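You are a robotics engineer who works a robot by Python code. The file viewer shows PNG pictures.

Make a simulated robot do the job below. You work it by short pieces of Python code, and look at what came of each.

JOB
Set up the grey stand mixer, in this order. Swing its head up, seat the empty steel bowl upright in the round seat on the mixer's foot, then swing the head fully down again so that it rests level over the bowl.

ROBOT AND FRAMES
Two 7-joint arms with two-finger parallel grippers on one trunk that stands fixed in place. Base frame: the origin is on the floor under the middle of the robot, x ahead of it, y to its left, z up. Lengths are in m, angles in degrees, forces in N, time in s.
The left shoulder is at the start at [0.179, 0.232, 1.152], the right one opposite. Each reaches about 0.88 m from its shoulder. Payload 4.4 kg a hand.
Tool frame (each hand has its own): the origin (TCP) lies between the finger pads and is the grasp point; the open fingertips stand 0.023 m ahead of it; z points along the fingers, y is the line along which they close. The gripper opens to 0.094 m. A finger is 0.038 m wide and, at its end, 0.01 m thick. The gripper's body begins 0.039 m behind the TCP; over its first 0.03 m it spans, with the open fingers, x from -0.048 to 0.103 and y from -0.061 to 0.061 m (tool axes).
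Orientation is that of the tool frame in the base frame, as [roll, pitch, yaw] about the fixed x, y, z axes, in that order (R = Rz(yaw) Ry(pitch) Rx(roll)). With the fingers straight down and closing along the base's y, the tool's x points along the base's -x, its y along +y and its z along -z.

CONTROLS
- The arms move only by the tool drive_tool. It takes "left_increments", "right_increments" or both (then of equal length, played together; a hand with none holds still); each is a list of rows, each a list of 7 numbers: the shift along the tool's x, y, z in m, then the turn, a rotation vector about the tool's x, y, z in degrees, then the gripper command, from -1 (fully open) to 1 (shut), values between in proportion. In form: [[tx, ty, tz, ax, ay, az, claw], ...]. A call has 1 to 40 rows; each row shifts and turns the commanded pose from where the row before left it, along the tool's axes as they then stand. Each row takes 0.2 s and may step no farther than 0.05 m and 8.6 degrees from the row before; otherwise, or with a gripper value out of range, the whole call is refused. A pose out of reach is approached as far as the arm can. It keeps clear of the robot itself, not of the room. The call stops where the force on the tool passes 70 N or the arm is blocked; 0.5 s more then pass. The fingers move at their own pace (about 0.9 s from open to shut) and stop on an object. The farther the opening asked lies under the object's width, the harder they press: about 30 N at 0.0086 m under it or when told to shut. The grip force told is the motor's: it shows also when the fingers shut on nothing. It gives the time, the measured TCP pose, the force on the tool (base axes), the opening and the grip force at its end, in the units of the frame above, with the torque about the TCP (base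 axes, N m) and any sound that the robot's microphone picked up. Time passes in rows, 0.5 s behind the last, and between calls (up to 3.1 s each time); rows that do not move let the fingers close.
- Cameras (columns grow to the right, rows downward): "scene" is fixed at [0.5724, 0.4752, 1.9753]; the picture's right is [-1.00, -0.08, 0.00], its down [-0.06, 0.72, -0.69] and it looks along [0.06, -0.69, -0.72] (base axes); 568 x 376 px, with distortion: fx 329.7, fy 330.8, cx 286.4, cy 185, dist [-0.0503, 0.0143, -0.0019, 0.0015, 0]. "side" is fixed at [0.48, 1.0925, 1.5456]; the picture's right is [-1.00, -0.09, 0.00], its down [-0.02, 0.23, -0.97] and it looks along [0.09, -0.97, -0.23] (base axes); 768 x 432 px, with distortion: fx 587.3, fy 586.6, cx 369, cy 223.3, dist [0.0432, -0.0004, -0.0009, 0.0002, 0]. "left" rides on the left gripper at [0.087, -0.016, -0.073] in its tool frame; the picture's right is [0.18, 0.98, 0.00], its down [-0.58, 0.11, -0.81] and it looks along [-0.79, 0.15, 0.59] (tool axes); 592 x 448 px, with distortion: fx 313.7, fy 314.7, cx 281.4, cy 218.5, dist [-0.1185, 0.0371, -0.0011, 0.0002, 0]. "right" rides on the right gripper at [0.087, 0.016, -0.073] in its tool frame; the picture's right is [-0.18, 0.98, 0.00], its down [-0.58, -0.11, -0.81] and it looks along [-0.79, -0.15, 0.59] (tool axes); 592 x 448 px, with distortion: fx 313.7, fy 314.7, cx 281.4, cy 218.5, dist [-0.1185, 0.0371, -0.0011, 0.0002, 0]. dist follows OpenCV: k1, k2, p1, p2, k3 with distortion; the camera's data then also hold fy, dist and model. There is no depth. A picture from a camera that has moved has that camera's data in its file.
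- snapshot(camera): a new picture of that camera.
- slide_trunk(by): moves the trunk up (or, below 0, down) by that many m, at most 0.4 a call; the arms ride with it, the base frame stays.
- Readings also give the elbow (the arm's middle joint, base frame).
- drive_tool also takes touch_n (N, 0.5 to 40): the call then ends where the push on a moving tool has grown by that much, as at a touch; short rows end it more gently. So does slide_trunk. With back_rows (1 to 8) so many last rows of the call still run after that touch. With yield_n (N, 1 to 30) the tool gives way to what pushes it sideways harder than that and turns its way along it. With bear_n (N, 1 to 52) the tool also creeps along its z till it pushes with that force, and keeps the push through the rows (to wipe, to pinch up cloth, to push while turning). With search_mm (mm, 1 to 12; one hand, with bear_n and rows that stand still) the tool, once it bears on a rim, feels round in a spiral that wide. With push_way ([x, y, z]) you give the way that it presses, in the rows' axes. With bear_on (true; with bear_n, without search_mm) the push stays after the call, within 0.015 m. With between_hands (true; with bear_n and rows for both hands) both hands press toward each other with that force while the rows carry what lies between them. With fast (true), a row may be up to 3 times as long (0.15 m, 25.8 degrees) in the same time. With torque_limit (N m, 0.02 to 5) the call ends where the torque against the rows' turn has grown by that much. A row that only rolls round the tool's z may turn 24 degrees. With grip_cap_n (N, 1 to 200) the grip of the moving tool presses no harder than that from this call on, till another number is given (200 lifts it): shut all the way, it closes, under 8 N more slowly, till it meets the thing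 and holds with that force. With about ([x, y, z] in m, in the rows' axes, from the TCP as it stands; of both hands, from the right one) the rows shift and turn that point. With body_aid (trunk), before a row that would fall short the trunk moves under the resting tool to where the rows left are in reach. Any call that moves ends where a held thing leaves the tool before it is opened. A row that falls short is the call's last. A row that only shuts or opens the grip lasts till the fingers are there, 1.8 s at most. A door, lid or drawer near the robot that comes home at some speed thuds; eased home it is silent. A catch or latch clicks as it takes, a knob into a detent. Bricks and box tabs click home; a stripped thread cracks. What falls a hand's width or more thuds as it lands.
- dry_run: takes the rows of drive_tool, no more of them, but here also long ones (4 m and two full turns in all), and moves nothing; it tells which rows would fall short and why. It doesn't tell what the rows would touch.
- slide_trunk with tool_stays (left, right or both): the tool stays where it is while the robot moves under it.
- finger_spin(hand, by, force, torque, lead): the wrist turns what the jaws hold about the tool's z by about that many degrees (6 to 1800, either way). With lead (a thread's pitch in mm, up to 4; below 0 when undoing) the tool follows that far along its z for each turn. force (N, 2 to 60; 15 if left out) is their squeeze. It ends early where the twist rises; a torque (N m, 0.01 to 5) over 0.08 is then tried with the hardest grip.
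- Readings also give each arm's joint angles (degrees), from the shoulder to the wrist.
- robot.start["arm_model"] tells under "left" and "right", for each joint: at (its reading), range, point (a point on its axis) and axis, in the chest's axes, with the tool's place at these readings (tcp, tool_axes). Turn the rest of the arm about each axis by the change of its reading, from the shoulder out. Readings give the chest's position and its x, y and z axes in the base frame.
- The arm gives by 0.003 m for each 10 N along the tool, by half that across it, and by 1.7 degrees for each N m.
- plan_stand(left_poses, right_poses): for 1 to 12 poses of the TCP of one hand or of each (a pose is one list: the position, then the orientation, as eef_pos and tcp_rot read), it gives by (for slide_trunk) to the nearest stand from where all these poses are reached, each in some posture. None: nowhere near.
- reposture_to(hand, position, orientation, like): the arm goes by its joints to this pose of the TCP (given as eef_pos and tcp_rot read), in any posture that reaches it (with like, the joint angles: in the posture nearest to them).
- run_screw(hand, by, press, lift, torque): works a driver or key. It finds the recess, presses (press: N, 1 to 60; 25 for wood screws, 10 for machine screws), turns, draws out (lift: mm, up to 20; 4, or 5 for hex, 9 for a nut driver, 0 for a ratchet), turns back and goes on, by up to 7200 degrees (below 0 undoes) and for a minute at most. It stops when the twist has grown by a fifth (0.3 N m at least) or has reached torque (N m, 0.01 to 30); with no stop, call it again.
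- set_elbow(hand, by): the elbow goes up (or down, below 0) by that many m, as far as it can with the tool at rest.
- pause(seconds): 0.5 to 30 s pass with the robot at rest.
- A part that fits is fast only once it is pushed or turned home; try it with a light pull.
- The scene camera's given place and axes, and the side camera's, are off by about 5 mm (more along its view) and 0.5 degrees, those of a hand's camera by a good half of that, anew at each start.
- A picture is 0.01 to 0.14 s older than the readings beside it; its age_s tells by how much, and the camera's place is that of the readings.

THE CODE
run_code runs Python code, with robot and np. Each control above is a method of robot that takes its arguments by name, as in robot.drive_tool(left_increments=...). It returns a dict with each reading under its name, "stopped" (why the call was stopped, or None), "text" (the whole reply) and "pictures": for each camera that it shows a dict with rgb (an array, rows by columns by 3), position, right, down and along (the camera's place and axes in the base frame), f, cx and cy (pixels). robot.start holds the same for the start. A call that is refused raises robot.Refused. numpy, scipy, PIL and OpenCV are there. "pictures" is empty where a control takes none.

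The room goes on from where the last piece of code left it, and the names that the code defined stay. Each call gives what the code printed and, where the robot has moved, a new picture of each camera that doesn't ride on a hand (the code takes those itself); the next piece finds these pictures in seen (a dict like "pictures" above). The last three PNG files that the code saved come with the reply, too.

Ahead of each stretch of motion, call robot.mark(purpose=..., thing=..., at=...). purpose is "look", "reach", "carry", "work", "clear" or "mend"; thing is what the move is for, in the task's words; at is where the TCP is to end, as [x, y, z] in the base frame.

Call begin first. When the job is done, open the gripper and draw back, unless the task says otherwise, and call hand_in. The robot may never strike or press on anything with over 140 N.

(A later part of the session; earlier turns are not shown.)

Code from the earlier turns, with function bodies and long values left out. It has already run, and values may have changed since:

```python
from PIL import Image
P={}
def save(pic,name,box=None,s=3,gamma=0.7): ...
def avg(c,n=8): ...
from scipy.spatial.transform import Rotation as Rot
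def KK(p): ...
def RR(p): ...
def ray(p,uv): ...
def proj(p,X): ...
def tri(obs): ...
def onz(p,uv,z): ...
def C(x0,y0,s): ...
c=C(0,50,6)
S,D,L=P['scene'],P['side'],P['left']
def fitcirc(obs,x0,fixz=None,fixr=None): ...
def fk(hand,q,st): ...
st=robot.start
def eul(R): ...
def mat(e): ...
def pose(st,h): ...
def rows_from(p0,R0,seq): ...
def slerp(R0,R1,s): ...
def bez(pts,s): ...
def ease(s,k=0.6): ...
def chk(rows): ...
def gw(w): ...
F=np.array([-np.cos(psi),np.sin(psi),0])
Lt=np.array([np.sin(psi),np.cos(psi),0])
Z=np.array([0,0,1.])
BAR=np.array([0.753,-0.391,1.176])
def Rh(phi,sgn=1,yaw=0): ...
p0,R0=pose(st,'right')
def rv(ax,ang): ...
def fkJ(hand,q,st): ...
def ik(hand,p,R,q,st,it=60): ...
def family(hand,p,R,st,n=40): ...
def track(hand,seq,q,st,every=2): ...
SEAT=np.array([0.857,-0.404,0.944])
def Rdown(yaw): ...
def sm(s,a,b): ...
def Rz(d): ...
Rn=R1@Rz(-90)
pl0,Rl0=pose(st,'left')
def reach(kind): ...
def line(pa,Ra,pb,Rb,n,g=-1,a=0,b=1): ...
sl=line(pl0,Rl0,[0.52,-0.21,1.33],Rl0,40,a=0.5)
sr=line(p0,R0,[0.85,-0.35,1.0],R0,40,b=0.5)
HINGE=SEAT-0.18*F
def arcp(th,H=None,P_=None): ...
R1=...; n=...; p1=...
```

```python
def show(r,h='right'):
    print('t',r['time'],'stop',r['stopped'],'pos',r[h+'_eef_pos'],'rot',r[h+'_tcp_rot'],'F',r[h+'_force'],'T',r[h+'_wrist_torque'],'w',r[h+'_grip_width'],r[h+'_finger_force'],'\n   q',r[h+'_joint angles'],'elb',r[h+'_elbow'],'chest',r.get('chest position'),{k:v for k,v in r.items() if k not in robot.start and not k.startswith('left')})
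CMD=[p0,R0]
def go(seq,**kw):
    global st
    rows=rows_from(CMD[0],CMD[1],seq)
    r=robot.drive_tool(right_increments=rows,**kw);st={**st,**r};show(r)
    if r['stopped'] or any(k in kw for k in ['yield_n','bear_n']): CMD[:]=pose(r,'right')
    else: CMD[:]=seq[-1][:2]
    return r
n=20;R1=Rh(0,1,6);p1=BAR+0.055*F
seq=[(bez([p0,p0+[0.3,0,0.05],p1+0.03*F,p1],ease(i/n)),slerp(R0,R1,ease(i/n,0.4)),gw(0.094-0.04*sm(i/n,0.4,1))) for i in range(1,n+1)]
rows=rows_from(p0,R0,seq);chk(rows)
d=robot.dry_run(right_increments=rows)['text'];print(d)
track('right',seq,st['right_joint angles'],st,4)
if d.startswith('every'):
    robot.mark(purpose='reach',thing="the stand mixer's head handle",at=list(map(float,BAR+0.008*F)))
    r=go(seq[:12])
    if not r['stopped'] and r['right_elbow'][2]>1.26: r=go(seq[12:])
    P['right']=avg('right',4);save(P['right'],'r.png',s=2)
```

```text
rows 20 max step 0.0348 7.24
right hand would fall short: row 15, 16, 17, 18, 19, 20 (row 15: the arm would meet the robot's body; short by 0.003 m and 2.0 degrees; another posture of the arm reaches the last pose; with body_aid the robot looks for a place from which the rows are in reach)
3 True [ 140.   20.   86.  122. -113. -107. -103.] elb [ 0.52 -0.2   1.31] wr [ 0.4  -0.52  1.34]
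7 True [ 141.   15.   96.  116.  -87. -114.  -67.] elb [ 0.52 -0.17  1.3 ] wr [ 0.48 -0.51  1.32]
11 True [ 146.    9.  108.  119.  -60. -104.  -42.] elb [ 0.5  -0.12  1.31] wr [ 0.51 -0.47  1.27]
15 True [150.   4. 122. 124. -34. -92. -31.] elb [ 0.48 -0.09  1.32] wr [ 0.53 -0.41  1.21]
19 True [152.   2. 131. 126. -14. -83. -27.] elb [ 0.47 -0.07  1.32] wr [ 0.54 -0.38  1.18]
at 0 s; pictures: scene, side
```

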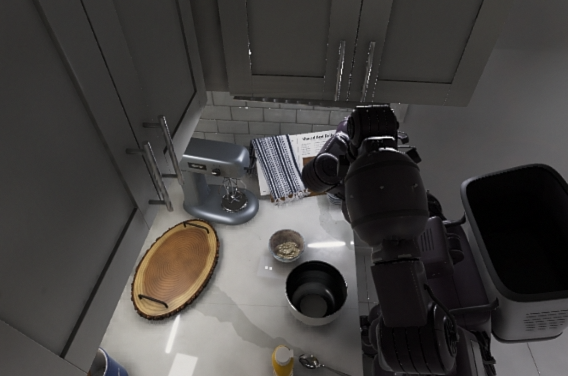

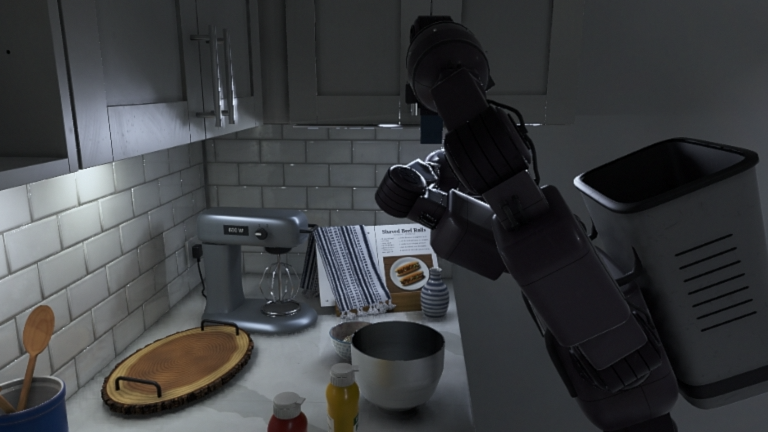

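```python
n=24;p1=BAR+0.05*F
seq=[(bez([p0,p0+[0.3,0,0.05],p1+0.03*F,p1],ease(i/n)),slerp(R0,R1,ease(i/n,0.4)),gw(0.094-0.04*sm(i/n,0.4,1))) for i in range(1,n+1)]
rows=rows_from(p0,R0,seq);chk(rows)
d=robot.dry_run(right_increments=rows)['text'];print(d)
track('right',seq,st['right_joint angles'],st,2)
if d.startswith('every'):
    robot.mark(purpose='reach',thing="the stand mixer's head handle",at=list(map(float,BAR+0.008*F)))
    r=go(seq[:12])
    P['right']=avg('right',4);PA=P['right'];save(P['right'],'r.png',s=2)
```

```text
rows 24 max step 0.0292 6.04
right hand would fall short: row 19, 20, 21, 22, 23, 24 (row 19: the arm would meet the robot's body; short by 0.007 m and 5.0 degrees; another posture of the arm reaches the last pose; with body_aid the robot looks for a place from which the rows are in reach)
1 True [ 140.   22.   82.  129. -121.  -96. -121.] elb [ 0.52 -0.21  1.31] wr [ 0.35 -0.51  1.33]
3 True [ 140.   20.   85.  124. -116. -104. -108.] elb [ 0.52 -0.2   1.31] wr [ 0.38 -0.52  1.34]
5 True [ 140.   19.   89.  120. -108. -110.  -94.] elb [ 0.52 -0.19  1.3 ] wr [ 0.42 -0.52  1.34]
7 True [ 141.   17.   92.  117.  -97. -113.  -79.] elb [ 0.52 -0.18  1.3 ] wr [ 0.46 -0.52  1.33]
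9 True [ 142.   15.   97.  115.  -85. -113.  -64.] elb [ 0.52 -0.16  1.31] wr [ 0.48 -0.51  1.32]
11 True [ 144.   12.  102.  116.  -73. -110.  -52.] elb [ 0.51 -0.14  1.31] wr [ 0.5  -0.49  1.3 ]
13 True [ 146.   10.  108.  118.  -62. -105.  -43.] elb [ 0.5  -0.13  1.31] wr [ 0.52 -0.47  1.27]
15 True [147.   7. 113. 120. -51. -99. -37.] elb [ 0.5  -0.11  1.32] wr [ 0.52 -0.45  1.25]
17 True [149.   5. 119. 122. -40. -94. -33.] elb [ 0.49 -0.09  1.32] wr [ 0.53 -0.43  1.22]
19 True [150.   4. 124. 124. -30. -89. -30.] elb [ 0.48 -0.08  1.32] wr [ 0.53 -0.41  1.2 ]
21 True [151.   3. 128. 125. -21. -86. -28.] elb [ 0.48 -0.08  1.32] wr [ 0.54 -0.39  1.19]
23 True [152.   3. 131. 125. -14. -83. -27.] elb [ 0.48 -0.07  1.32] wr [ 0.54 -0.38  1.18]
at 0 s; pictures: scene, side
```

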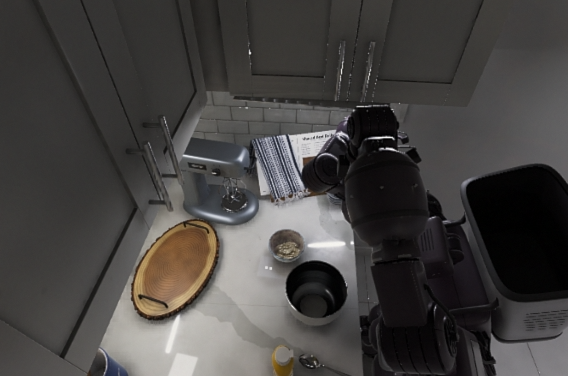

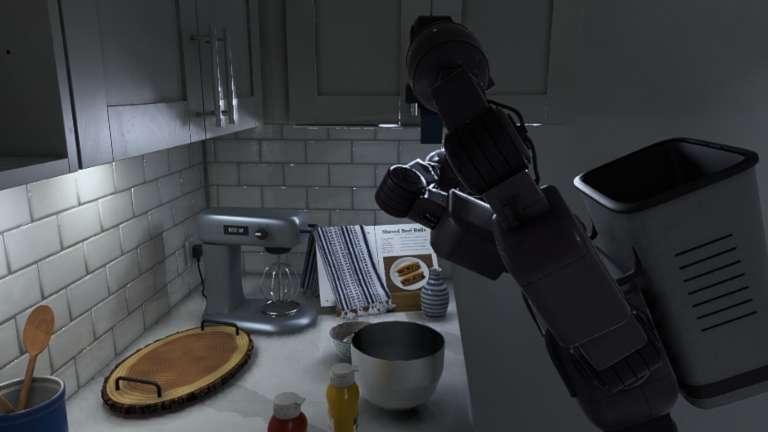

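```python
def dr(seq): return robot.dry_run(right_increments=rows_from(CMD[0],CMD[1],seq))['text'][:230]
so=[(p,R,-1) for p,R,g in seq]
tail=[(BAR+0.008*F,R1,-1)]+[(arcp(t)+0.008*F,R1,-1) for t in range(6,61,6)]
print(dr(so));print(dr(so));print(dr(so+tail));print(dr(seq+tail));print(dr(so+tail[:1]));print(dr(so+tail[:5]))
for k in [12,16,18,19,20,22]: print(k,dr(so[:k]))
```

```text
every row is in reach
every row is in reach
every row is in reach
right hand would fall short: row 19, 20, 21, 22, 23, 24, 26, 27, 28, 29, 30, 31, 32, 33, 34 (row 19: the arm would meet the robot's body; short by 0.007 m and 5.0 degrees; another posture of the arm reaches the last pose; with bod
every row is in reach
every row is in reach
12 every row is in reach
16 every row is in reach
18 every row is in reach
19 every row is in reach
20 every row is in reach
22 every row is in reach
at 0 s; pictures: scene, side
```

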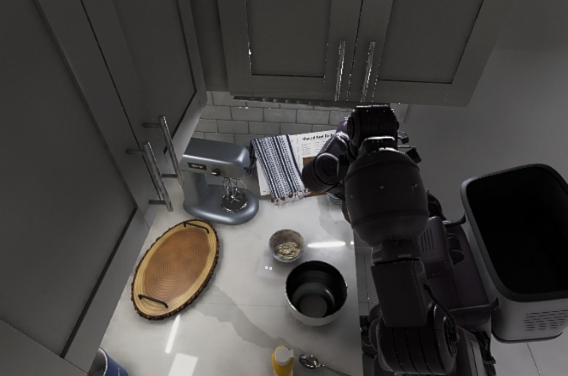

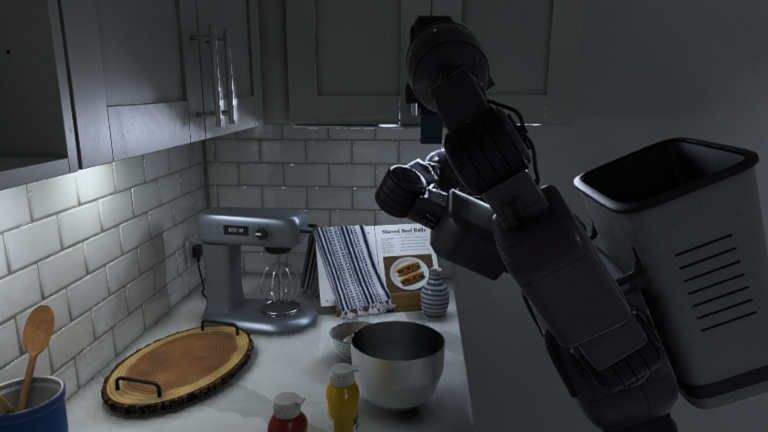

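```python
robot.mark(purpose='reach',thing="the stand mixer's head handle",at=list(map(float,BAR+0.008*F)))
r=go(so[:13])
P['right']=avg('right',4);PA=P['right'];save(P['right'],'r.png',s=2)
print(r['text'])
```

```text
t 3.2 stop None pos [0.6288, -0.4279, 1.1875] rot [129.8, 19.8, 128.9] F [0.3, 0.6, 0.8] T [-0.03, -0.01, 0.02] w 0.094 0.1 
   q [152.6, 13.6, 112.1, 116.7, -73.1, -98.1, -50.8] elb [0.4807, -0.1421, 1.3592] chest [0.1383, -0.0007, 1.1252] {"right joints allow a turn about the tool's z of": [220.0, -10.0]}
time: 3.2
left_eef_pos: [0.4592, -0.0056, 1.4665]
left_tcp_rot: [-179.9, 0.0, -179.8]
left_force: [-0.1, 0.3, 0.1]
left_wrist_torque: [-0.02, -0.01, -0.01]
left_grip_width: 0.0939
left_finger_force: 0.1
left_joint angles: [168.4, 47.5, -79.7, 77.3, -37.2, 115.1, -99.9]
left_elbow: [0.3863, 0.288, 1.4591]
right_eef_pos: [0.6288, -0.4279, 1.1875]
right_tcp_rot: [129.8, 19.8, 128.9]
right_force: [0.3, 0.6, 0.8]
right_wrist_torque: [-0.03, -0.01, 0.02]
right_grip_width: 0.094
right_finger_force: 0.1
right_joint angles: [152.6, 13.6, 112.1, 116.7, -73.1, -98.1, -50.8]
right_elbow: [0.4807, -0.1421, 1.3592]
right joints allow a turn about the tool's z of: [220.0, -10.0]
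trunk travel left (down, up): [-0.133, 0.256]
chest position: [0.1383, -0.0007, 1.1252]
chest axes: [[0.9088, 0.0001, -0.4171], [0.0, 1.0, 0.0001], [0.4171, -0.0001, 0.9088]]
at 3 s; pictures: scene, side, r.png
```

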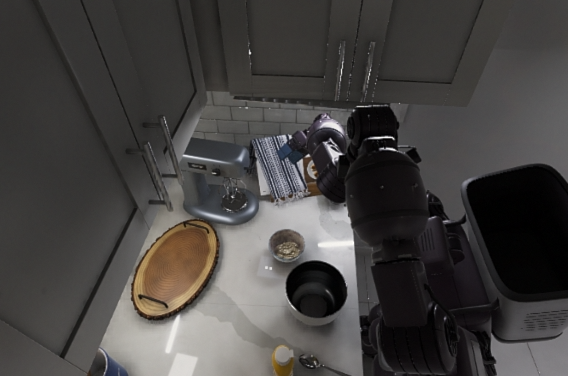

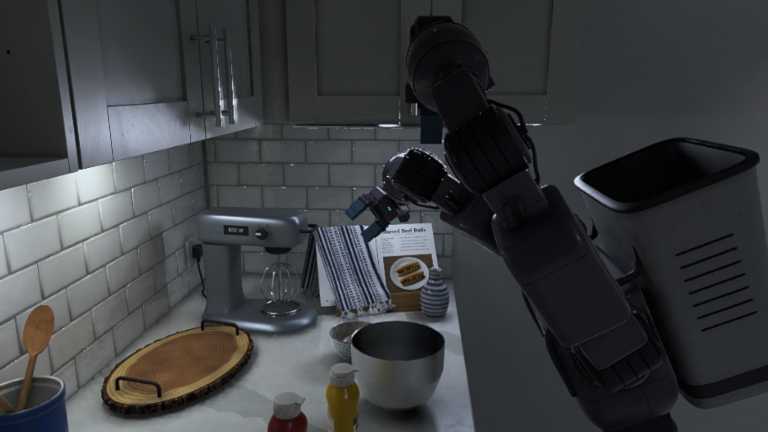

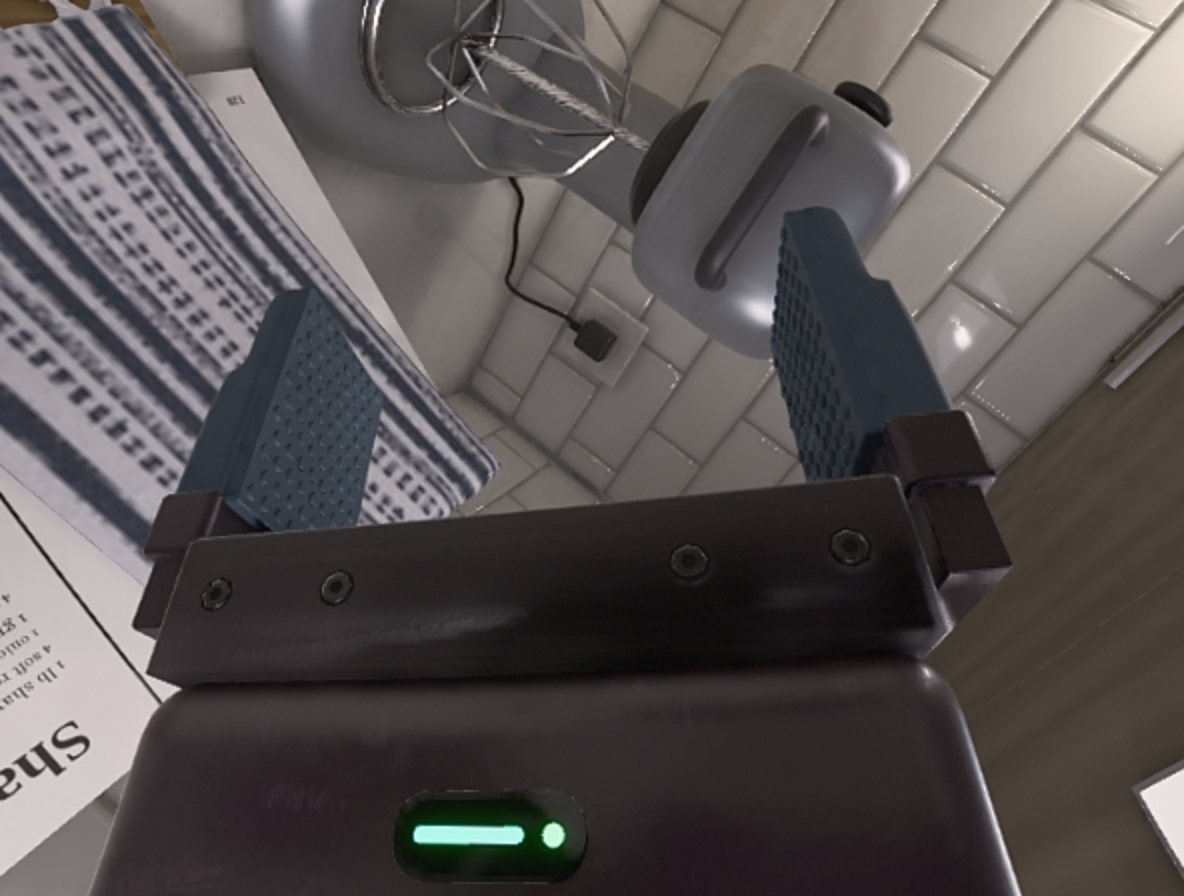

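```python
from PIL import ImageDraw
def over(pic,name,curves,box=None,s=3,gamma=0.7):
    save(pic,name,box,s,gamma);I=Image.open(name);d=ImageDraw.Draw(I);x0,y0=(box[:2] if box else (0,0))
    for k,cv in enumerate(curves):
        u=(proj(pic,cv)+.5-[x0,y0])*s;col=['red','lime','cyan','yellow','magenta'][k%5]
        for x,y in u: d.ellipse([x-1.5,y-1.5,x+1.5,y+1.5],fill=col)
    I.save(name)
def seg(a,b,n=12): return np.linspace(a,b,n)
def circ(c,r,n=60): t=np.linspace(0,2*np.pi,n);return np.array(c)+r*np.c_[np.cos(t),np.sin(t),0*t]
def handle(B,w=0.0335,l=0.031): return np.r_[seg(B+w*Lt-l*F,B+w*Lt,6),seg(B+w*Lt,B-w*Lt,11),seg(B-w*Lt,B-w*Lt-l*F,6)]
over(PA,'r.png',[handle(BAR),circ(SEAT,0.057),seg(SEAT,SEAT+0.2*Z,21)],(160,0,470,200),4)
```

```text
at 3 s; pictures: r.png
```

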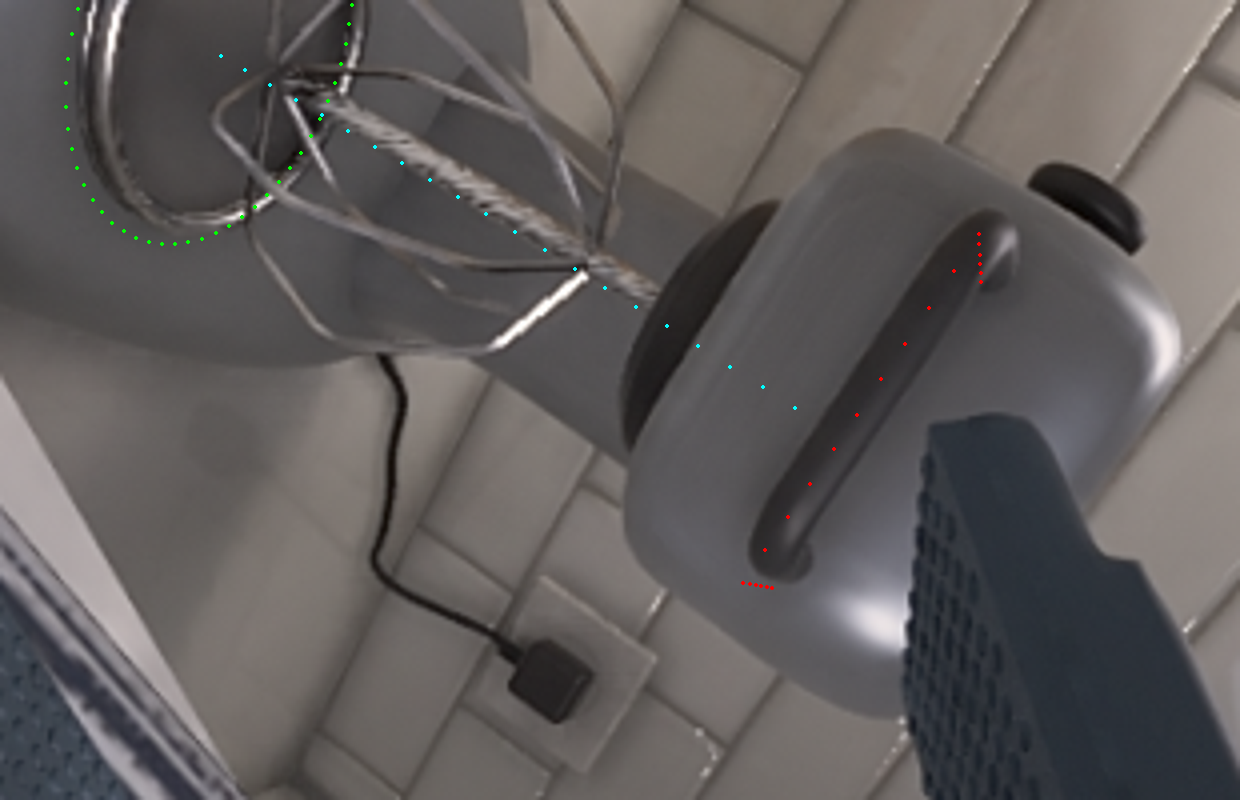

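```python
BAR=np.array([0.7535,-0.388,1.176]);HINGE[1]+=0.003
G=BAR+0.008*F
def rest(yaw,phi,n=14,narrow=True):
    Rg=Rh(phi,1,yaw);pa,Ra=CMD
    return [(bez([pa,pa+[0.04,0.025,-0.008],G+0.06*F,G],ease(i/n)),slerp(Ra,Rg,ease(min(1,i/n/0.75),0.4)),gw(0.094-0.055*sm(i/n,0.72,1)) if narrow else -1) for i in range(1,n+1)]
for yaw in [0,3,6]:
  for phi in [0,10]:
    for nar in [True,False]:
      s_=rest(yaw,phi,narrow=nar);Rg=s_[-1][1]
      tail=[(G,Rg,1)]+[(arcp(t)+0.008*F,Rh(phi-(phi+8)*t/60,1,yaw),1) for t in range(5,61,5)]
      print(yaw,phi,nar,dr(s_+tail)[:160])
```

```text
0 0 True right hand would fall short: row 6, 7, 8, 9, 10, 11, 16, 17, 18, 19, 20, 21, 22, 23, 24, 25, 26, 27 (row 6: the arm would meet the robot's body; short by 0.008 
0 0 False right hand would fall short: row 6, 7, 8, 9, 10, 11, 16, 17, 18, 19, 20, 21, 22, 23, 24, 25, 26, 27 (row 6: the arm would meet the robot's body; short by 0.008 
0 10 True right hand would fall short: row 5, 6, 7, 8, 9, 10, 11, 12, 13, 16, 17, 18, 19, 20, 21, 22, 23, 24, 25, 26 (row 5: the arm would meet the robot's body; short by
0 10 False right hand would fall short: row 5, 6, 7, 8, 9, 10, 11, 12, 13, 16, 17, 18, 19, 20, 21, 22, 23, 24, 25, 26 (row 5: the arm would meet the robot's body; short by
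3 0 True right hand would fall short: row 7, 8, 9, 10, 11, 16, 17, 18, 19, 20, 21, 22, 23, 24, 25, 26 (row 7: the arm would meet the robot's body; short by 0.011 m and 6
3 0 False right hand would fall short: row 7, 8, 9, 10, 11, 16, 17, 18, 19, 20, 21, 22, 23, 24, 25, 26 (row 7: the arm would meet the robot's body; short by 0.011 m and 6
3 10 True right hand would fall short: row 6, 7, 8, 9, 10, 11, 12, 16, 17, 18, 19, 20, 21, 22, 23, 24, 25 (row 6: the arm would meet the robot's body; short by 0.01 m and
3 10 False right hand would fall short: row 6, 7, 8, 9, 10, 11, 12, 13, 16, 17, 18, 19, 20, 21, 22, 23, 24, 25 (row 6: the arm would meet the robot's body; short by 0.01 m
6 0 True right hand would fall short: row 7, 8, 9, 10, 11, 16, 17, 18, 19, 20, 21, 22, 23, 24, 25 (row 7: the arm would meet the robot's body; short by 0.006 m and 3.0 d
6 0 False right hand would fall short: row 7, 8, 9, 10, 11, 16, 17, 18, 19, 20, 21, 22, 23, 24, 25 (row 7: the arm would meet the robot's body; short by 0.006 m and 3.0 d
6 10 True right hand would fall short: row 6, 7, 8, 9, 10, 11, 12, 16, 17, 18, 19, 20, 21, 22, 23, 24, 25 (row 6: the arm would meet the robot's body; short by 0.007 m an
6 10 False right hand would fall short: row 6, 7, 8, 9, 10, 11, 16, 17, 18, 19, 20, 21, 22, 23, 24, 25 (row 6: the arm would meet the robot's body; short by 0.007 m and 4.
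at 3 s; pictures: scene, side
```

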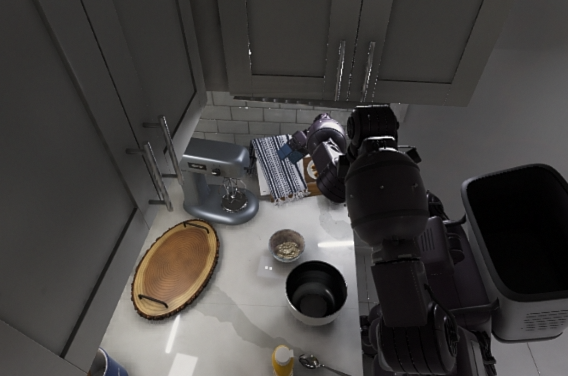

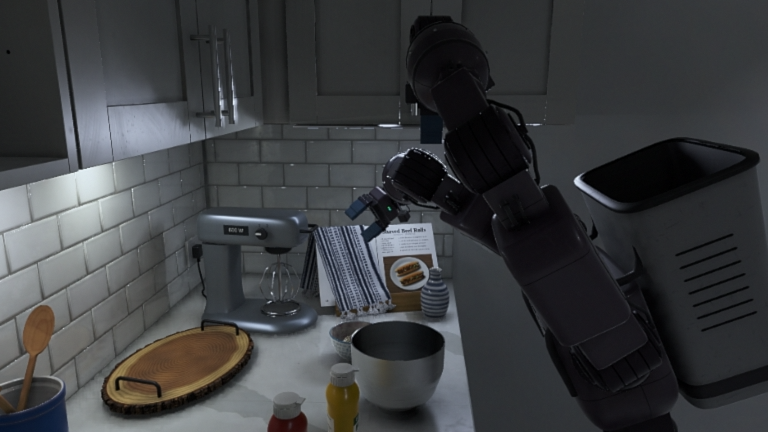

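```python
import re
def firstfail(seq):
    t=robot.dry_run(right_increments=rows_from(CMD[0],CMD[1],seq))['text']
    m=re.search(r'\(row (\d+): ([^;]*)',t);return (int(m[1]),m[2]) if m else (None,t)
def trackq(seq,q=None):
    q=st['right_joint angles'] if q is None else q;out=[]
    for p,R,g in seq:
        q,ok,pts=ik('right',p,R,q,st);out.append((q,pts,ok))
    return out
pa,Ra=CMD
for name,dp,drv in [('+y',[0,.25,0],[0,0,0]),('-x',[-.15,0,0],[0,0,0]),('+z',[0,0,.25],[0,0,0]),('-z',[0,0,-.25],[0,0,0]),('+x',[.2,0,0],[0,0,0]),('+x+y',[.1,.2,0],[0,0,0]),('+y-z',[0,.2,-.2],[0,0,0]),('+y+z',[0,.2,.2],[0,0,0]),('roll-',[0,0,0],[0,0,-60]),('roll+',[0,0.2,0],[0,0,120]),('roll++',[0,0.2,0],[0,0,175]),('roll+ z',[0,0.2,-.15],[0,0,175])]:
    s_=line(pa,Ra,pa+dp,Ra@Rot.from_rotvec(drv,degrees=True).as_matrix(),30,g=1)
    k,why=firstfail(s_);T=trackq(s_)
    q,pts,ok=T[(k or 30)-1];print(name,k,why[:40],q.round(0),pts[3].round(3))
```

```text
+y 4 the arm would meet the robot's body [154.   9. 113. 120. -72. -97. -49.] [ 0.47  -0.111  1.357]
-x None every row is in reach [ 158.   18.  101.  135.  -90. -107.  -71.] [ 0.455 -0.167  1.398]
+z None every row is in reach [ 167.   18.   98.   87.  -86. -104.  -21.] [ 0.407 -0.163  1.442]
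-z None every row is in reach [130.  17. 135. 119. -49. -95. -72.] [ 0.551 -0.188  1.217]
+x None every row is in reach [142.  19. 118.  78. -65. -83. -26.] [ 0.522 -0.19   1.304]
+x+y 5 the arm would meet the robot's body [153.   9. 114. 117. -71. -96. -47.] [ 0.473 -0.112  1.353]
+y-z 8 the arm would meet the robot's body [151.   6. 119. 125. -66. -96. -54.] [ 0.48  -0.097  1.332]
+y+z 4 the arm would meet the robot's body [156.  10. 111. 117. -74. -98. -47.] [ 0.463 -0.115  1.368]
roll- None every row is in reach [ 146.   12.  107.  117.  -69. -105. -108.] [ 0.501 -0.136  1.322]
roll+ 5 the arm would meet the robot's body [156.  10. 115. 120. -73. -95. -30.] [ 0.463 -0.114  1.367]
roll++ 5 the arm would meet the robot's body [157.  10. 116. 120. -73. -94. -21.] [ 0.46  -0.116  1.372]
roll+ z 7 the arm would meet the robot's body [156.   9. 120. 123. -70. -92. -13.] [ 0.464 -0.11   1.365]
at 3 s; pictures: scene, side
```

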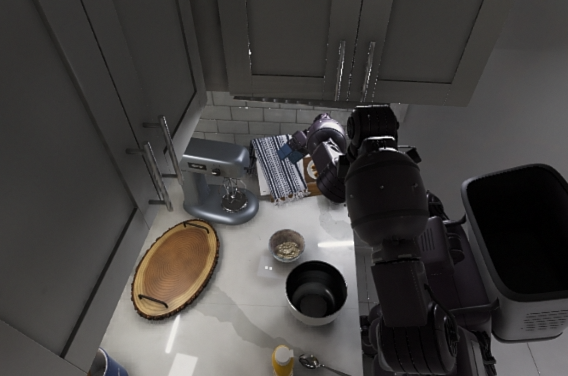

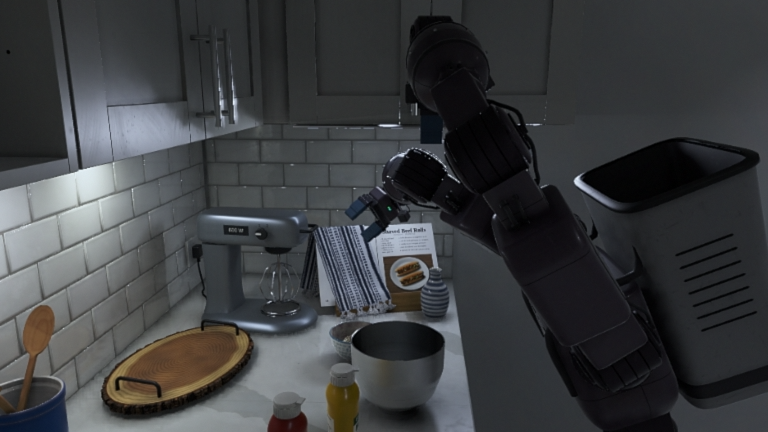

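```python
for dz in [0.05,0.1,0.15,0.2,0.25,0.3,0.35]:
    s_=line(pa,Ra,pa+[0,0,-dz],Ra,10,g=1)+line(pa+[0,0,-dz],Ra,pa+[0,0.25,-dz+0.05],Ra,30,g=1)
    k,why=firstfail(s_);T=trackq(s_)
    q,pts,ok=T[(k or 40)-1];print(dz,k,why[:40],q.round(0),pts[3].round(3),'minq2',min(t[0][1] for t in T).round(1))
def swivel(q,dz):
    q=np.array(q,float);p,R,J,pts=fkJ('right',q,st);z0=pts[3][2]
    for _ in range(300):
        p_,R_,J,pts=fkJ('right',q,st)
        if abs(pts[3][2]-z0)>=abs(dz): break
        nv=np.linalg.svd(J)[2][-1]
        if (fkJ('right',q+nv,st)[3][3][2]-pts[3][2])*dz<0: nv=-nv
        q=ik('right',p,R,q+nv,st)[0]
    return q
for dz in [0,-0.06,-0.1,-0.14]:
    q=swivel(st['right_joint angles'],dz);print(dz,q.round(0))
    s_=rest(3,0);tail=[(arcp(t)+0.008*F,Rh(-8*t/60,1,3),1) for t in range(5,61,5)]
    track('right',s_+tail,q,st,3)
```

```text
0.05 16 the arm would meet the robot's body [152.   7. 117. 124. -68. -96. -53.] [ 0.476 -0.099  1.339] minq2 -23.0
0.1 18 the arm would meet the robot's body [150.   5. 123. 127. -62. -94. -57.] [ 0.485 -0.09   1.319] minq2 -23.0
0.15 22 the arm would meet the robot's body [148.   1. 130. 131. -55. -92. -60.] [ 0.483 -0.067  1.3  ] minq2 -22.5
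0.2 25 the arm would meet the robot's body [147.  -1. 137. 132. -48. -89. -63.] [ 0.485 -0.056  1.282] minq2 -20.9
0.25 25 the arm would meet the robot's body [142.   1. 143. 131. -42. -88. -68.] [ 0.504 -0.071  1.257] minq2 -23.0
0.3 20 the arm would meet the robot's body [133.   8. 144. 125. -40. -90. -74.] [ 0.538 -0.124  1.213] minq2 -23.0
0.35 17 the arm would meet the robot's body [125.  12. 147. 119. -37. -91. -78.] [ 0.553 -0.16   1.169] minq2 -23.0
0 [153.  14. 112. 117. -73. -98. -51.]
2 True [154.  13. 118. 120. -60. -94. -45.] elb [ 0.47 -0.13  1.36] wr [ 0.51 -0.46  1.26]
5 True [156.  10. 126. 125. -41. -87. -40.] elb [ 0.46 -0.11  1.37] wr [ 0.52 -0.42  1.22]
8 True [157.   8. 135. 125. -21. -79. -36.] elb [ 0.46 -0.1   1.36] wr [ 0.54 -0.39  1.19]
11 True [156.   7. 138. 121. -13. -74. -35.] elb [ 0.46 -0.09  1.35] wr [ 0.57 -0.37  1.18]
14 True [157.   8. 137. 117. -15. -70. -33.] elb [ 0.46 -0.1   1.36] wr [ 0.59 -0.37  1.2 ]
17 True [162.   9. 134. 109. -20. -63. -29.] elb [ 0.44 -0.1   1.39] wr [ 0.61 -0.38  1.26]
20 True [163.  12. 132.  98. -24. -54. -24.] elb [ 0.44 -0.12  1.4 ] wr [ 0.65 -0.38  1.32]
23 True [160.  17. 132.  81. -27. -45. -19.] elb [ 0.45 -0.15  1.4 ] wr [ 0.71 -0.39  1.37]
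25 True [156.  22. 133.  67. -30. -38. -15.] elb [ 0.47 -0.19  1.38] wr [ 0.75 -0.4   1.39]
-0.06 [ 142.   10.  103.  117.  -66. -109.  -46.]
2 True [ 145.    8.  109.  121.  -54. -104.  -39.] elb [ 0.5  -0.12  1.31] wr [ 0.51 -0.46  1.26]
5 True [148.   4. 118. 125. -36. -94. -31.] elb [ 0.49 -0.09  1.31] wr [ 0.52 -0.42  1.22]
8 True [150.   1. 127. 125. -18. -83. -25.] elb [ 0.48 -0.07  1.31] wr [ 0.54 -0.39  1.19]
11 True [149.   0. 130. 121. -11. -76. -24.] elb [ 0.48 -0.06  1.3 ] wr [ 0.57 -0.37  1.18]
14 True [150.   1. 128. 117. -13. -72. -22.] elb [ 0.48 -0.07  1.31] wr [ 0.59 -0.37  1.2 ]
17 True [155.   3. 125. 110. -18. -66. -18.] elb [ 0.46 -0.07  1.34] wr [ 0.61 -0.38  1.26]
20 True [156.   7. 123.  98. -22. -58. -14.] elb [ 0.46 -0.09  1.36] wr [ 0.65 -0.38  1.32]
23 True [154.  12. 122.  81. -25. -49.  -9.] elb [ 0.47 -0.13  1.36] wr [ 0.71 -0.39  1.37]
25 True [151.  18. 122.  67. -27. -41.  -5.] elb [ 0.49 -0.17  1.35] wr [ 0.75 -0.4   1.39]
-0.1 [ 135.    9.   97.  117.  -61. -117.  -43.]
2 True [ 138.    6.  103.  121.  -49. -110.  -34.] elb [ 0.52 -0.11  1.27] wr [ 0.51 -0.46  1.26]
5 True [142.   2. 112. 125. -33. -98. -25.] elb [ 0.5  -0.08  1.27] wr [ 0.52 -0.42  1.22]
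8 True [144.  -3. 121. 125. -16. -85. -19.] elb [ 0.49 -0.05  1.27] wr [ 0.54 -0.39  1.19]
11 True [144.  -4. 124. 121.  -9. -77. -17.] elb [ 0.49 -0.05  1.27] wr [ 0.57 -0.37  1.18]
14 True [145.  -3. 122. 117. -11. -74. -15.] elb [ 0.49 -0.05  1.28] wr [ 0.59 -0.37  1.2 ]
17 True [150.  -0. 119. 110. -17. -68. -11.] elb [ 0.47 -0.06  1.31] wr [ 0.61 -0.38  1.26]
20 True [151.   4. 117.  98. -21. -60.  -7.] elb [ 0.48 -0.08  1.33] wr [ 0.65 -0.38  1.32]
23 True [150.  10. 115.  81. -24. -51.  -3.] elb [ 0.49 -0.12  1.34] wr [ 0.71 -0.39  1.37]
25 True [148.  16. 115.  67. -25. -43.   1.] elb [ 0.5  -0.16  1.33] wr [ 0.75 -0.4   1.39]
-0.14 [ 136.    9.   97.  117.  -61. -116.  -43.]
2 True [ 139.    6.  104.  121.  -50. -109.  -35.] elb [ 0.52 -0.11  1.27] wr [ 0.51 -0.46  1.26]
5 True [142.   2. 113. 125. -33. -98. -26.] elb [ 0.5  -0.08  1.28] wr [ 0.52 -0.42  1.22]
8 True [145.  -2. 121. 125. -16. -85. -19.] elb [ 0.49 -0.05  1.27] wr [ 0.54 -0.39  1.19]
11 True [144.  -3. 124. 121.  -9. -77. -17.] elb [ 0.49 -0.05  1.27] wr [ 0.57 -0.37  1.18]
14 True [146.  -2. 123. 117. -11. -74. -16.] elb [ 0.48 -0.05  1.28] wr [ 0.59 -0.37  1.2 ]
17 True [150.   0. 119. 110. -17. -68. -12.] elb [ 0.47 -0.06  1.31] wr [ 0.61 -0.38  1.26]
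20 True [152.   4. 117.  98. -21. -60.  -8.] elb [ 0.47 -0.08  1.33] wr [ 0.65 -0.38  1.32]
23 True [150.  10. 116.  81. -24. -51.  -3.] elb [ 0.49 -0.12  1.34] wr [ 0.71 -0.39  1.37]
25 True [148.  16. 116.  67. -25. -43.   0.] elb [ 0.5  -0.16  1.33] wr [ 0.75 -0.4   1.39]
at 3 s; pictures: scene, side
```

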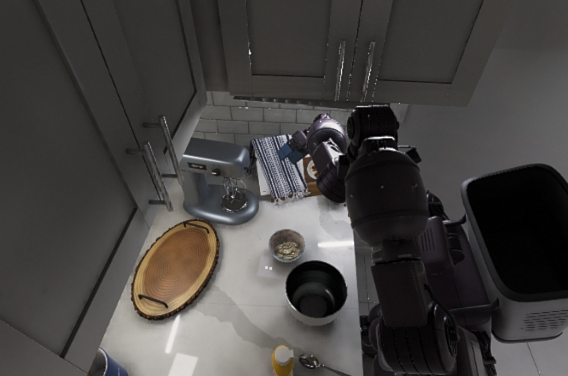

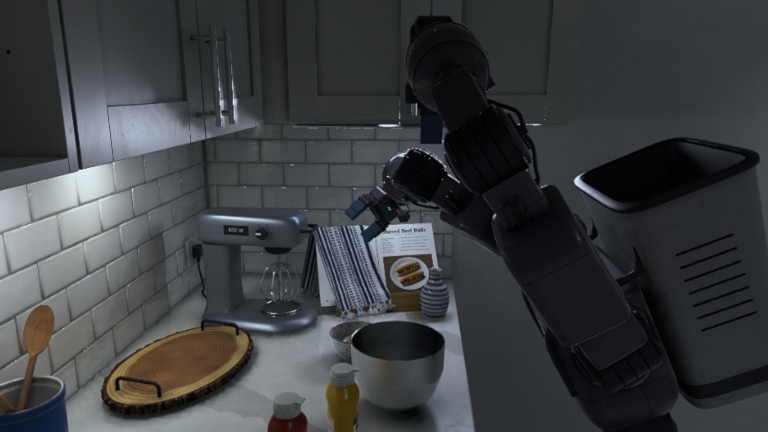

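```python
pl0,Rl0=pose(st,'left')
def dr2(sr,sl): return robot.dry_run(right_increments=rows_from(CMD[0],CMD[1],sr),left_increments=rows_from(pl0,Rl0,sl))['text']
# left leaves first, then right goes +y
sl=line(pl0,Rl0,[0.50,0.25,1.36],Rl0,40,b=0.4)
sr=line(pa,Ra,pa+[0,0.15,0],Ra,40,g=1,a=0.5)
print(dr2(sr,sl));print(dr(sr))
# left leaves first, then the reach and lift
s_=rest(0,0);tail=[(arcp(t)+0.008*F,Rh(-8*t/60,1,0),1) for t in range(5,61,5)]
sr=[(pa,Ra,-1)]*14+s_+tail
sl=line(pl0,Rl0,[0.50,0.25,1.36],Rl0,40,b=0.35)
print(dr2(sr,sl));print(dr(sr))
# left comes 1.5 cm nearer first
sl=line(pl0,Rl0,pl0+[0,-0.012,-0.008],Rl0,40,b=0.4)
sr=line(pa,Ra,pa+[0,0.15,0],Ra,40,g=1,a=0.5)
print(dr2(sr,sl))
print(robot.dry_run(left_increments=rows_from(pl0,Rl0,line(pl0,Rl0,pl0+[0,-0.1,0],Rl0,20)))['text'])
```

```text
right hand would fall short: row 25, 26, 27, 28, 29, 30, 31, 32, 33, 34, 35, 36, 37, 38, 39, 40 (row 25: the arm would meet the robot's body; short by 0.007 m and 0.0 degrees; another posture of the arm reaches the last pose; with body_aid the robot looks for a place from which the rows are in reach)
right hand would fall short: row 25, 26, 27, 28, 29, 30, 31, 32, 33, 34, 35, 36, 37, 38, 39, 40 (row 25: the arm would meet the robot's body; short by 0.007 m and 0.0 degrees; another posture of the arm reaches the last pose; with
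right hand would fall short: row 20, 21, 22, 23, 24, 25, 29, 30, 31, 32, 33, 34, 35, 36, 37, 38, 39 (row 20: the arm would meet the robot's body; short by 0.008 m and 5.0 degrees; another posture of the arm reaches the last pose; with body_aid the robot looks for a place from which the rows are in reach)
right hand would fall short: row 20, 21, 22, 23, 24, 25, 29, 30, 31, 32, 33, 34, 35, 36, 37, 38, 39 (row 20: the arm would meet the robot's body; short by 0.008 m and 5.0 degrees; another posture of the arm reaches the last pose; 
right hand would fall short: row 25, 26, 27, 28, 29, 30, 31, 32, 33, 34, 35, 36, 37, 38, 39, 40 (row 25: the arm would meet the robot's body; short by 0.007 m and 0.0 degrees; another posture of the arm reaches the last pose; with body_aid the robot looks for a place from which the rows are in reach)
every row is in reach
at 3 s; pictures: scene, side
```

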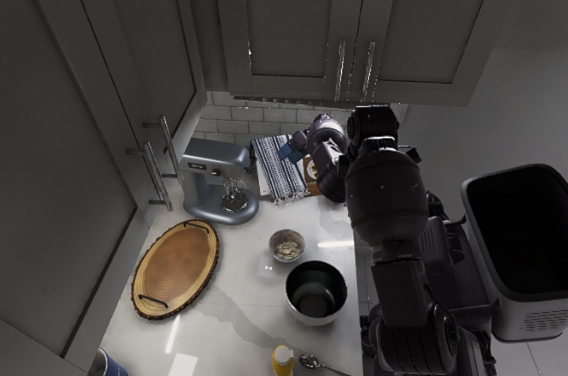

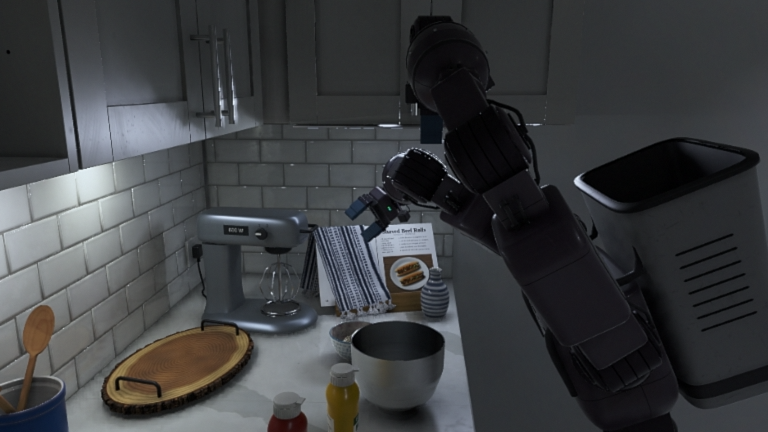

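```python
def rest2(yaw,phi,n=16,b=0.9):
    Rg=Rh(phi,1,yaw);pa,Ra=CMD
    return [(bez([pa,pa+[0.06,0.025,-0.008],G+0.04*F,G],ease(i/n)),slerp(Ra,Rg,ease(min(1,i/n/b),0.4)),-1) for i in range(1,n+1)]
for yaw in [3,6,9,12]:
  for phi,phi2 in [(0,-8),(10,-10),(20,-10)]:
      s_=rest2(yaw,phi);Rg=s_[-1][1]
      tail=[(G,Rg,1)]+[(arcp(t)+0.008*F,Rh(phi+(phi2-phi)*min(1,t/45),1,yaw),1) for t in range(5,61,5)]
      print(yaw,phi,dr(s_+tail)[:130])
```

```text
3 0 right hand would fall short: row 9, 10, 11, 12, 13, 14, 18, 19, 20, 21, 22, 23, 24, 25, 26, 27 (row 9: the arm would meet the robo
3 10 right hand would fall short: row 7, 8, 9, 10, 11, 12, 13, 14, 18, 19, 20, 21, 22, 23, 24, 25, 26, 27 (row 7: the arm would meet th
3 20 right hand would fall short: row 7, 8, 9, 10, 11, 12, 13, 14, 15, 16, 18, 19, 20, 21, 22, 23, 24 (row 7: the arm would meet the ro
6 0 right hand would fall short: row 10, 11, 12, 13, 14, 18, 19, 20, 21, 22, 23, 24, 25, 26, 27 (row 10: the arm would meet the robot'
6 10 right hand would fall short: row 8, 9, 10, 11, 12, 13, 14, 18, 19, 20, 21, 22, 23, 24 (row 8: the arm would meet the robot's body;
6 20 right hand would fall short: row 7, 8, 9, 10, 11, 12, 13, 14, 15, 18, 19, 20, 21, 22, 23, 24 (row 7: the arm would meet the robot'
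9 0 right hand would fall short: row 18, 19, 20, 21, 22, 23 (row 18: the arm would meet the robot's body; short by 0.017 m and 1.0 deg
9 10 right hand would fall short: row 9, 10, 11, 12, 13, 14, 18, 19, 20, 21, 22, 23 (row 9: the arm would meet the robot's body; short 
9 20 right hand would fall short: row 8, 9, 10, 11, 12, 13, 14, 18, 19, 20, 21, 22, 23 (row 8: the arm would meet the robot's body; sho
12 0 every row is in reach
12 10 right hand would fall short: row 11, 12, 13, 18, 19, 20, 21, 22 (row 11: the arm would meet the robot's body; short by 0.008 m and
12 20 right hand would fall short: row 9, 10, 11, 12, 13, 14, 18, 19, 20, 21, 22 (row 9: the arm would meet the robot's body; short by 0
at 3 s; pictures: scene, side
```

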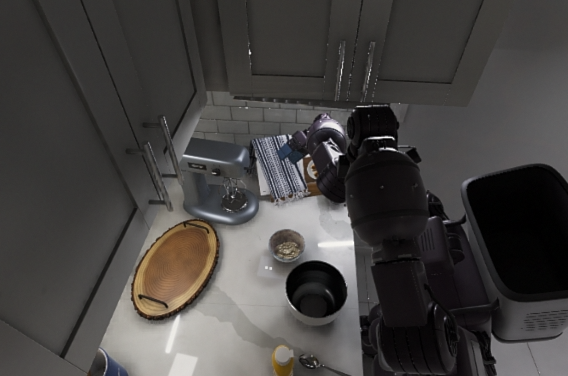

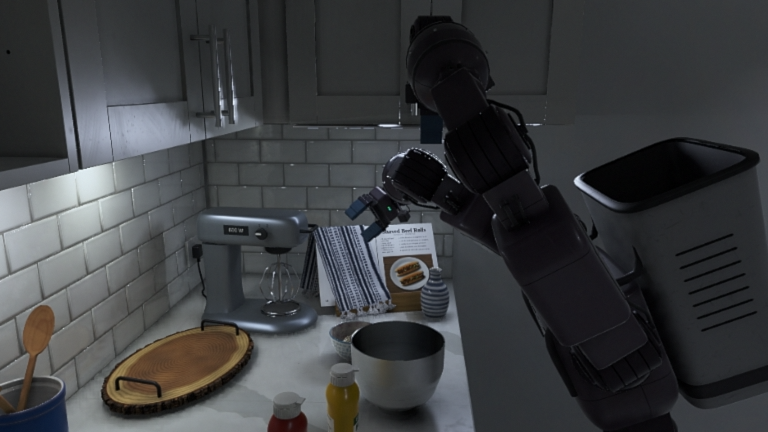

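```python
YAW=12
s_=rest2(YAW,-3,14);s_=[(p,R,gw(0.094-0.06*sm((i+1)/14,0.55,1))) for i,(p,R,g) in enumerate(s_)]
Rg=s_[-1][1]
tail=[(G,Rg,1)]+[(arcp(t)+0.008*F,Rh(-3-7*min(1,t/45),1,YAW),1) for t in range(5,61,5)]
d=dr(s_+tail);print(d);chk(rows_from(*CMD,s_))
if d.startswith('every'):
    r=go(s_)
    PB=avg('right',4);over(PB,'r.png',[handle(BAR)],None,2)
```

```text
every row is in reach
rows 14 max step 0.0119 5.05
t 6.7 stop None pos [0.7447, -0.3855, 1.1766] rot [87.1, -0.2, 94.7] F [0.5, 0.6, 0.5] T [-0.02, 0.02, 0.01] w 0.0345 0.0 
   q [149.7, 7.2, 132.7, 116.5, -14.4, -85.0, -28.0] elb [0.4903, -0.1028, 1.3195] chest [0.1402, -0.0013, 1.1244] {"right joints allow a turn about the tool's z of": [220.0, 0.0]}
at 7 s; pictures: scene, side, r.png
```

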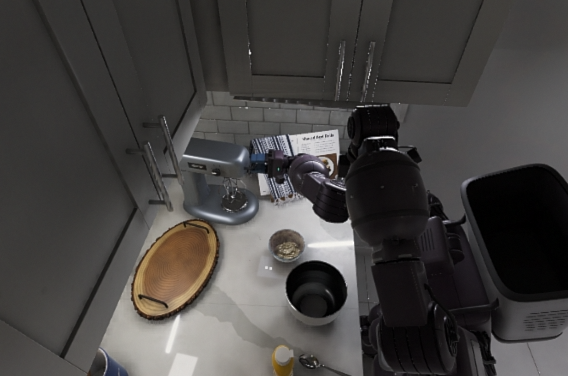

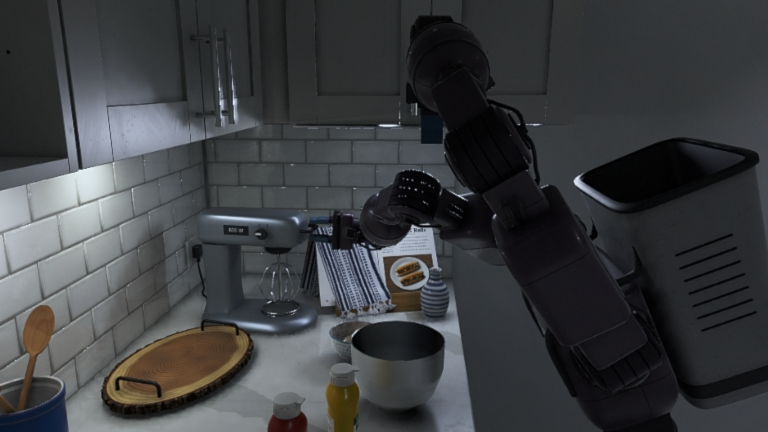

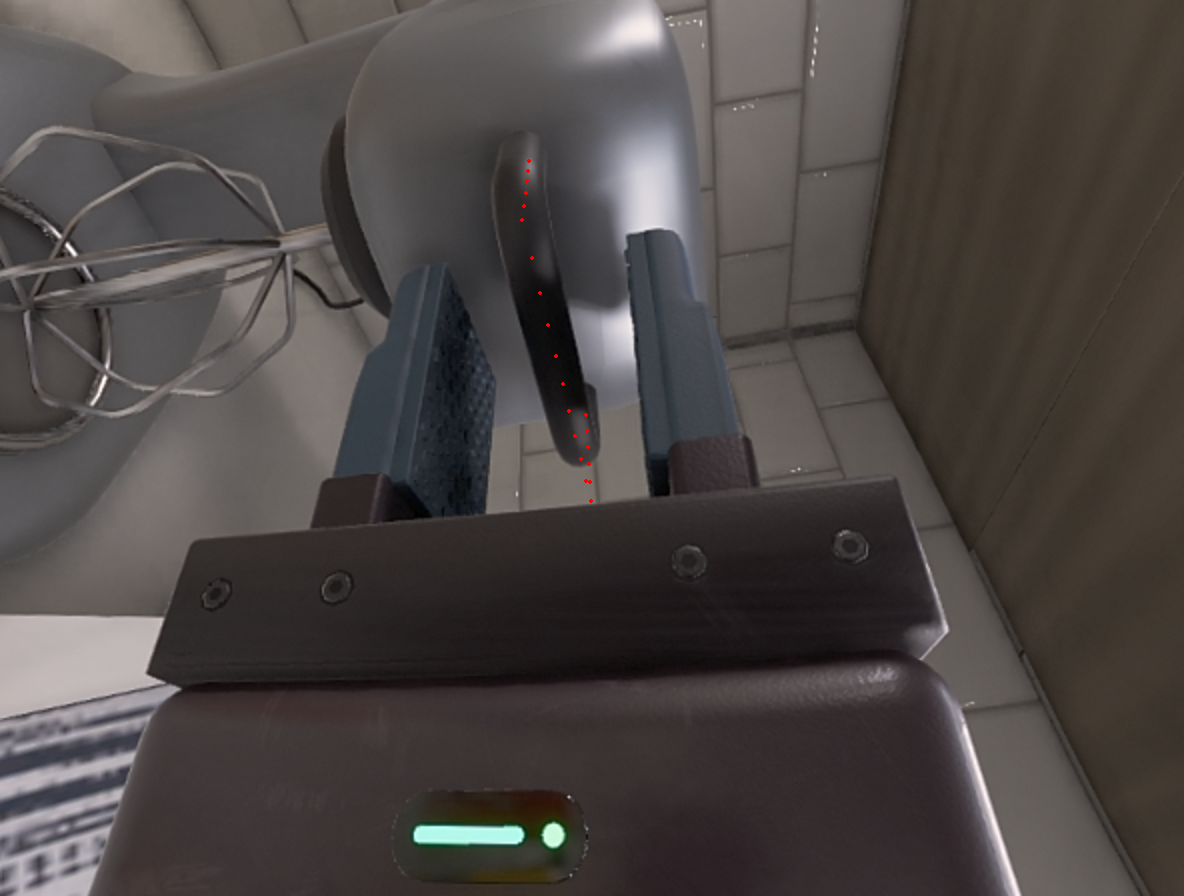

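```python
ca=C(160,0,4);cb=C(0,0,2)
print('near root',tri([(PA,ca(997,268)),(PB,cb(522,150))]),tri([(PA,ca(997,268)),(PB,cb(522,150)),(L,c(240,695))]))
print('far root',tri([(PA,ca(793,562)),(PB,cb(584,398))]))
print('whisk top',tri([(PA,ca(590,262)),(PB,cb(283,243))]))
print('whisk bot',tri([(PA,ca(278,82)),(PB,cb(28,305))]))
print([onz(PB,cb(*u),1.1765) for u in [(526,240),(540,300),(553,350),(566,400),(578,445)]])
Dn=avg('side',6);pc,Rc=pose(st,'right')
over(Dn,'b.png',[handle(BAR),np.array([pc+Rc@[x,y,0.023] for x in [-.019,.019] for y in [-.0272,-.0172,.0172,.0272]])],(280,195,360,255),14)
Sn=avg('scene',6)
over(Sn,'a.png',[handle(BAR),np.array([pc+Rc@[x,y,0.023] for x in [-.019,.019] for y in [-.0272,-.0172,.0172,.0272]])],(225,135,305,195),14)
```

```text
near root (array([ 0.7931, -0.3582,  1.1754]), [array([-1. , -0.5]), array([ 2. , -0.6])]) (array([ 0.7869, -0.3583,  1.1766]), [array([-0.5, -0.8]), array([4.8, 5.7]), array([1.6, 0.2])])
far root (array([ 0.7836, -0.4226,  1.176 ]), [array([0.1, 0. ]), array([-0.1,  0.1])])
whisk top (array([ 0.8643, -0.4013,  1.0745]), [array([0.4, 0.5]), array([-0.9,  0.1])])
whisk bot (array([ 0.8676, -0.4028,  0.9575]), [array([-0.3, -0.5]), array([0.9, 0.1])])
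[array([ 0.7525, -0.3554,  1.1765]), array([ 0.7503, -0.3654,  1.1765]), array([ 0.7498, -0.376 ,  1.1765]), array([ 0.7492, -0.3881,  1.1765]), array([ 0.749 , -0.4011,  1.1765])]
at 7 s; pictures: b.png, a.png
```

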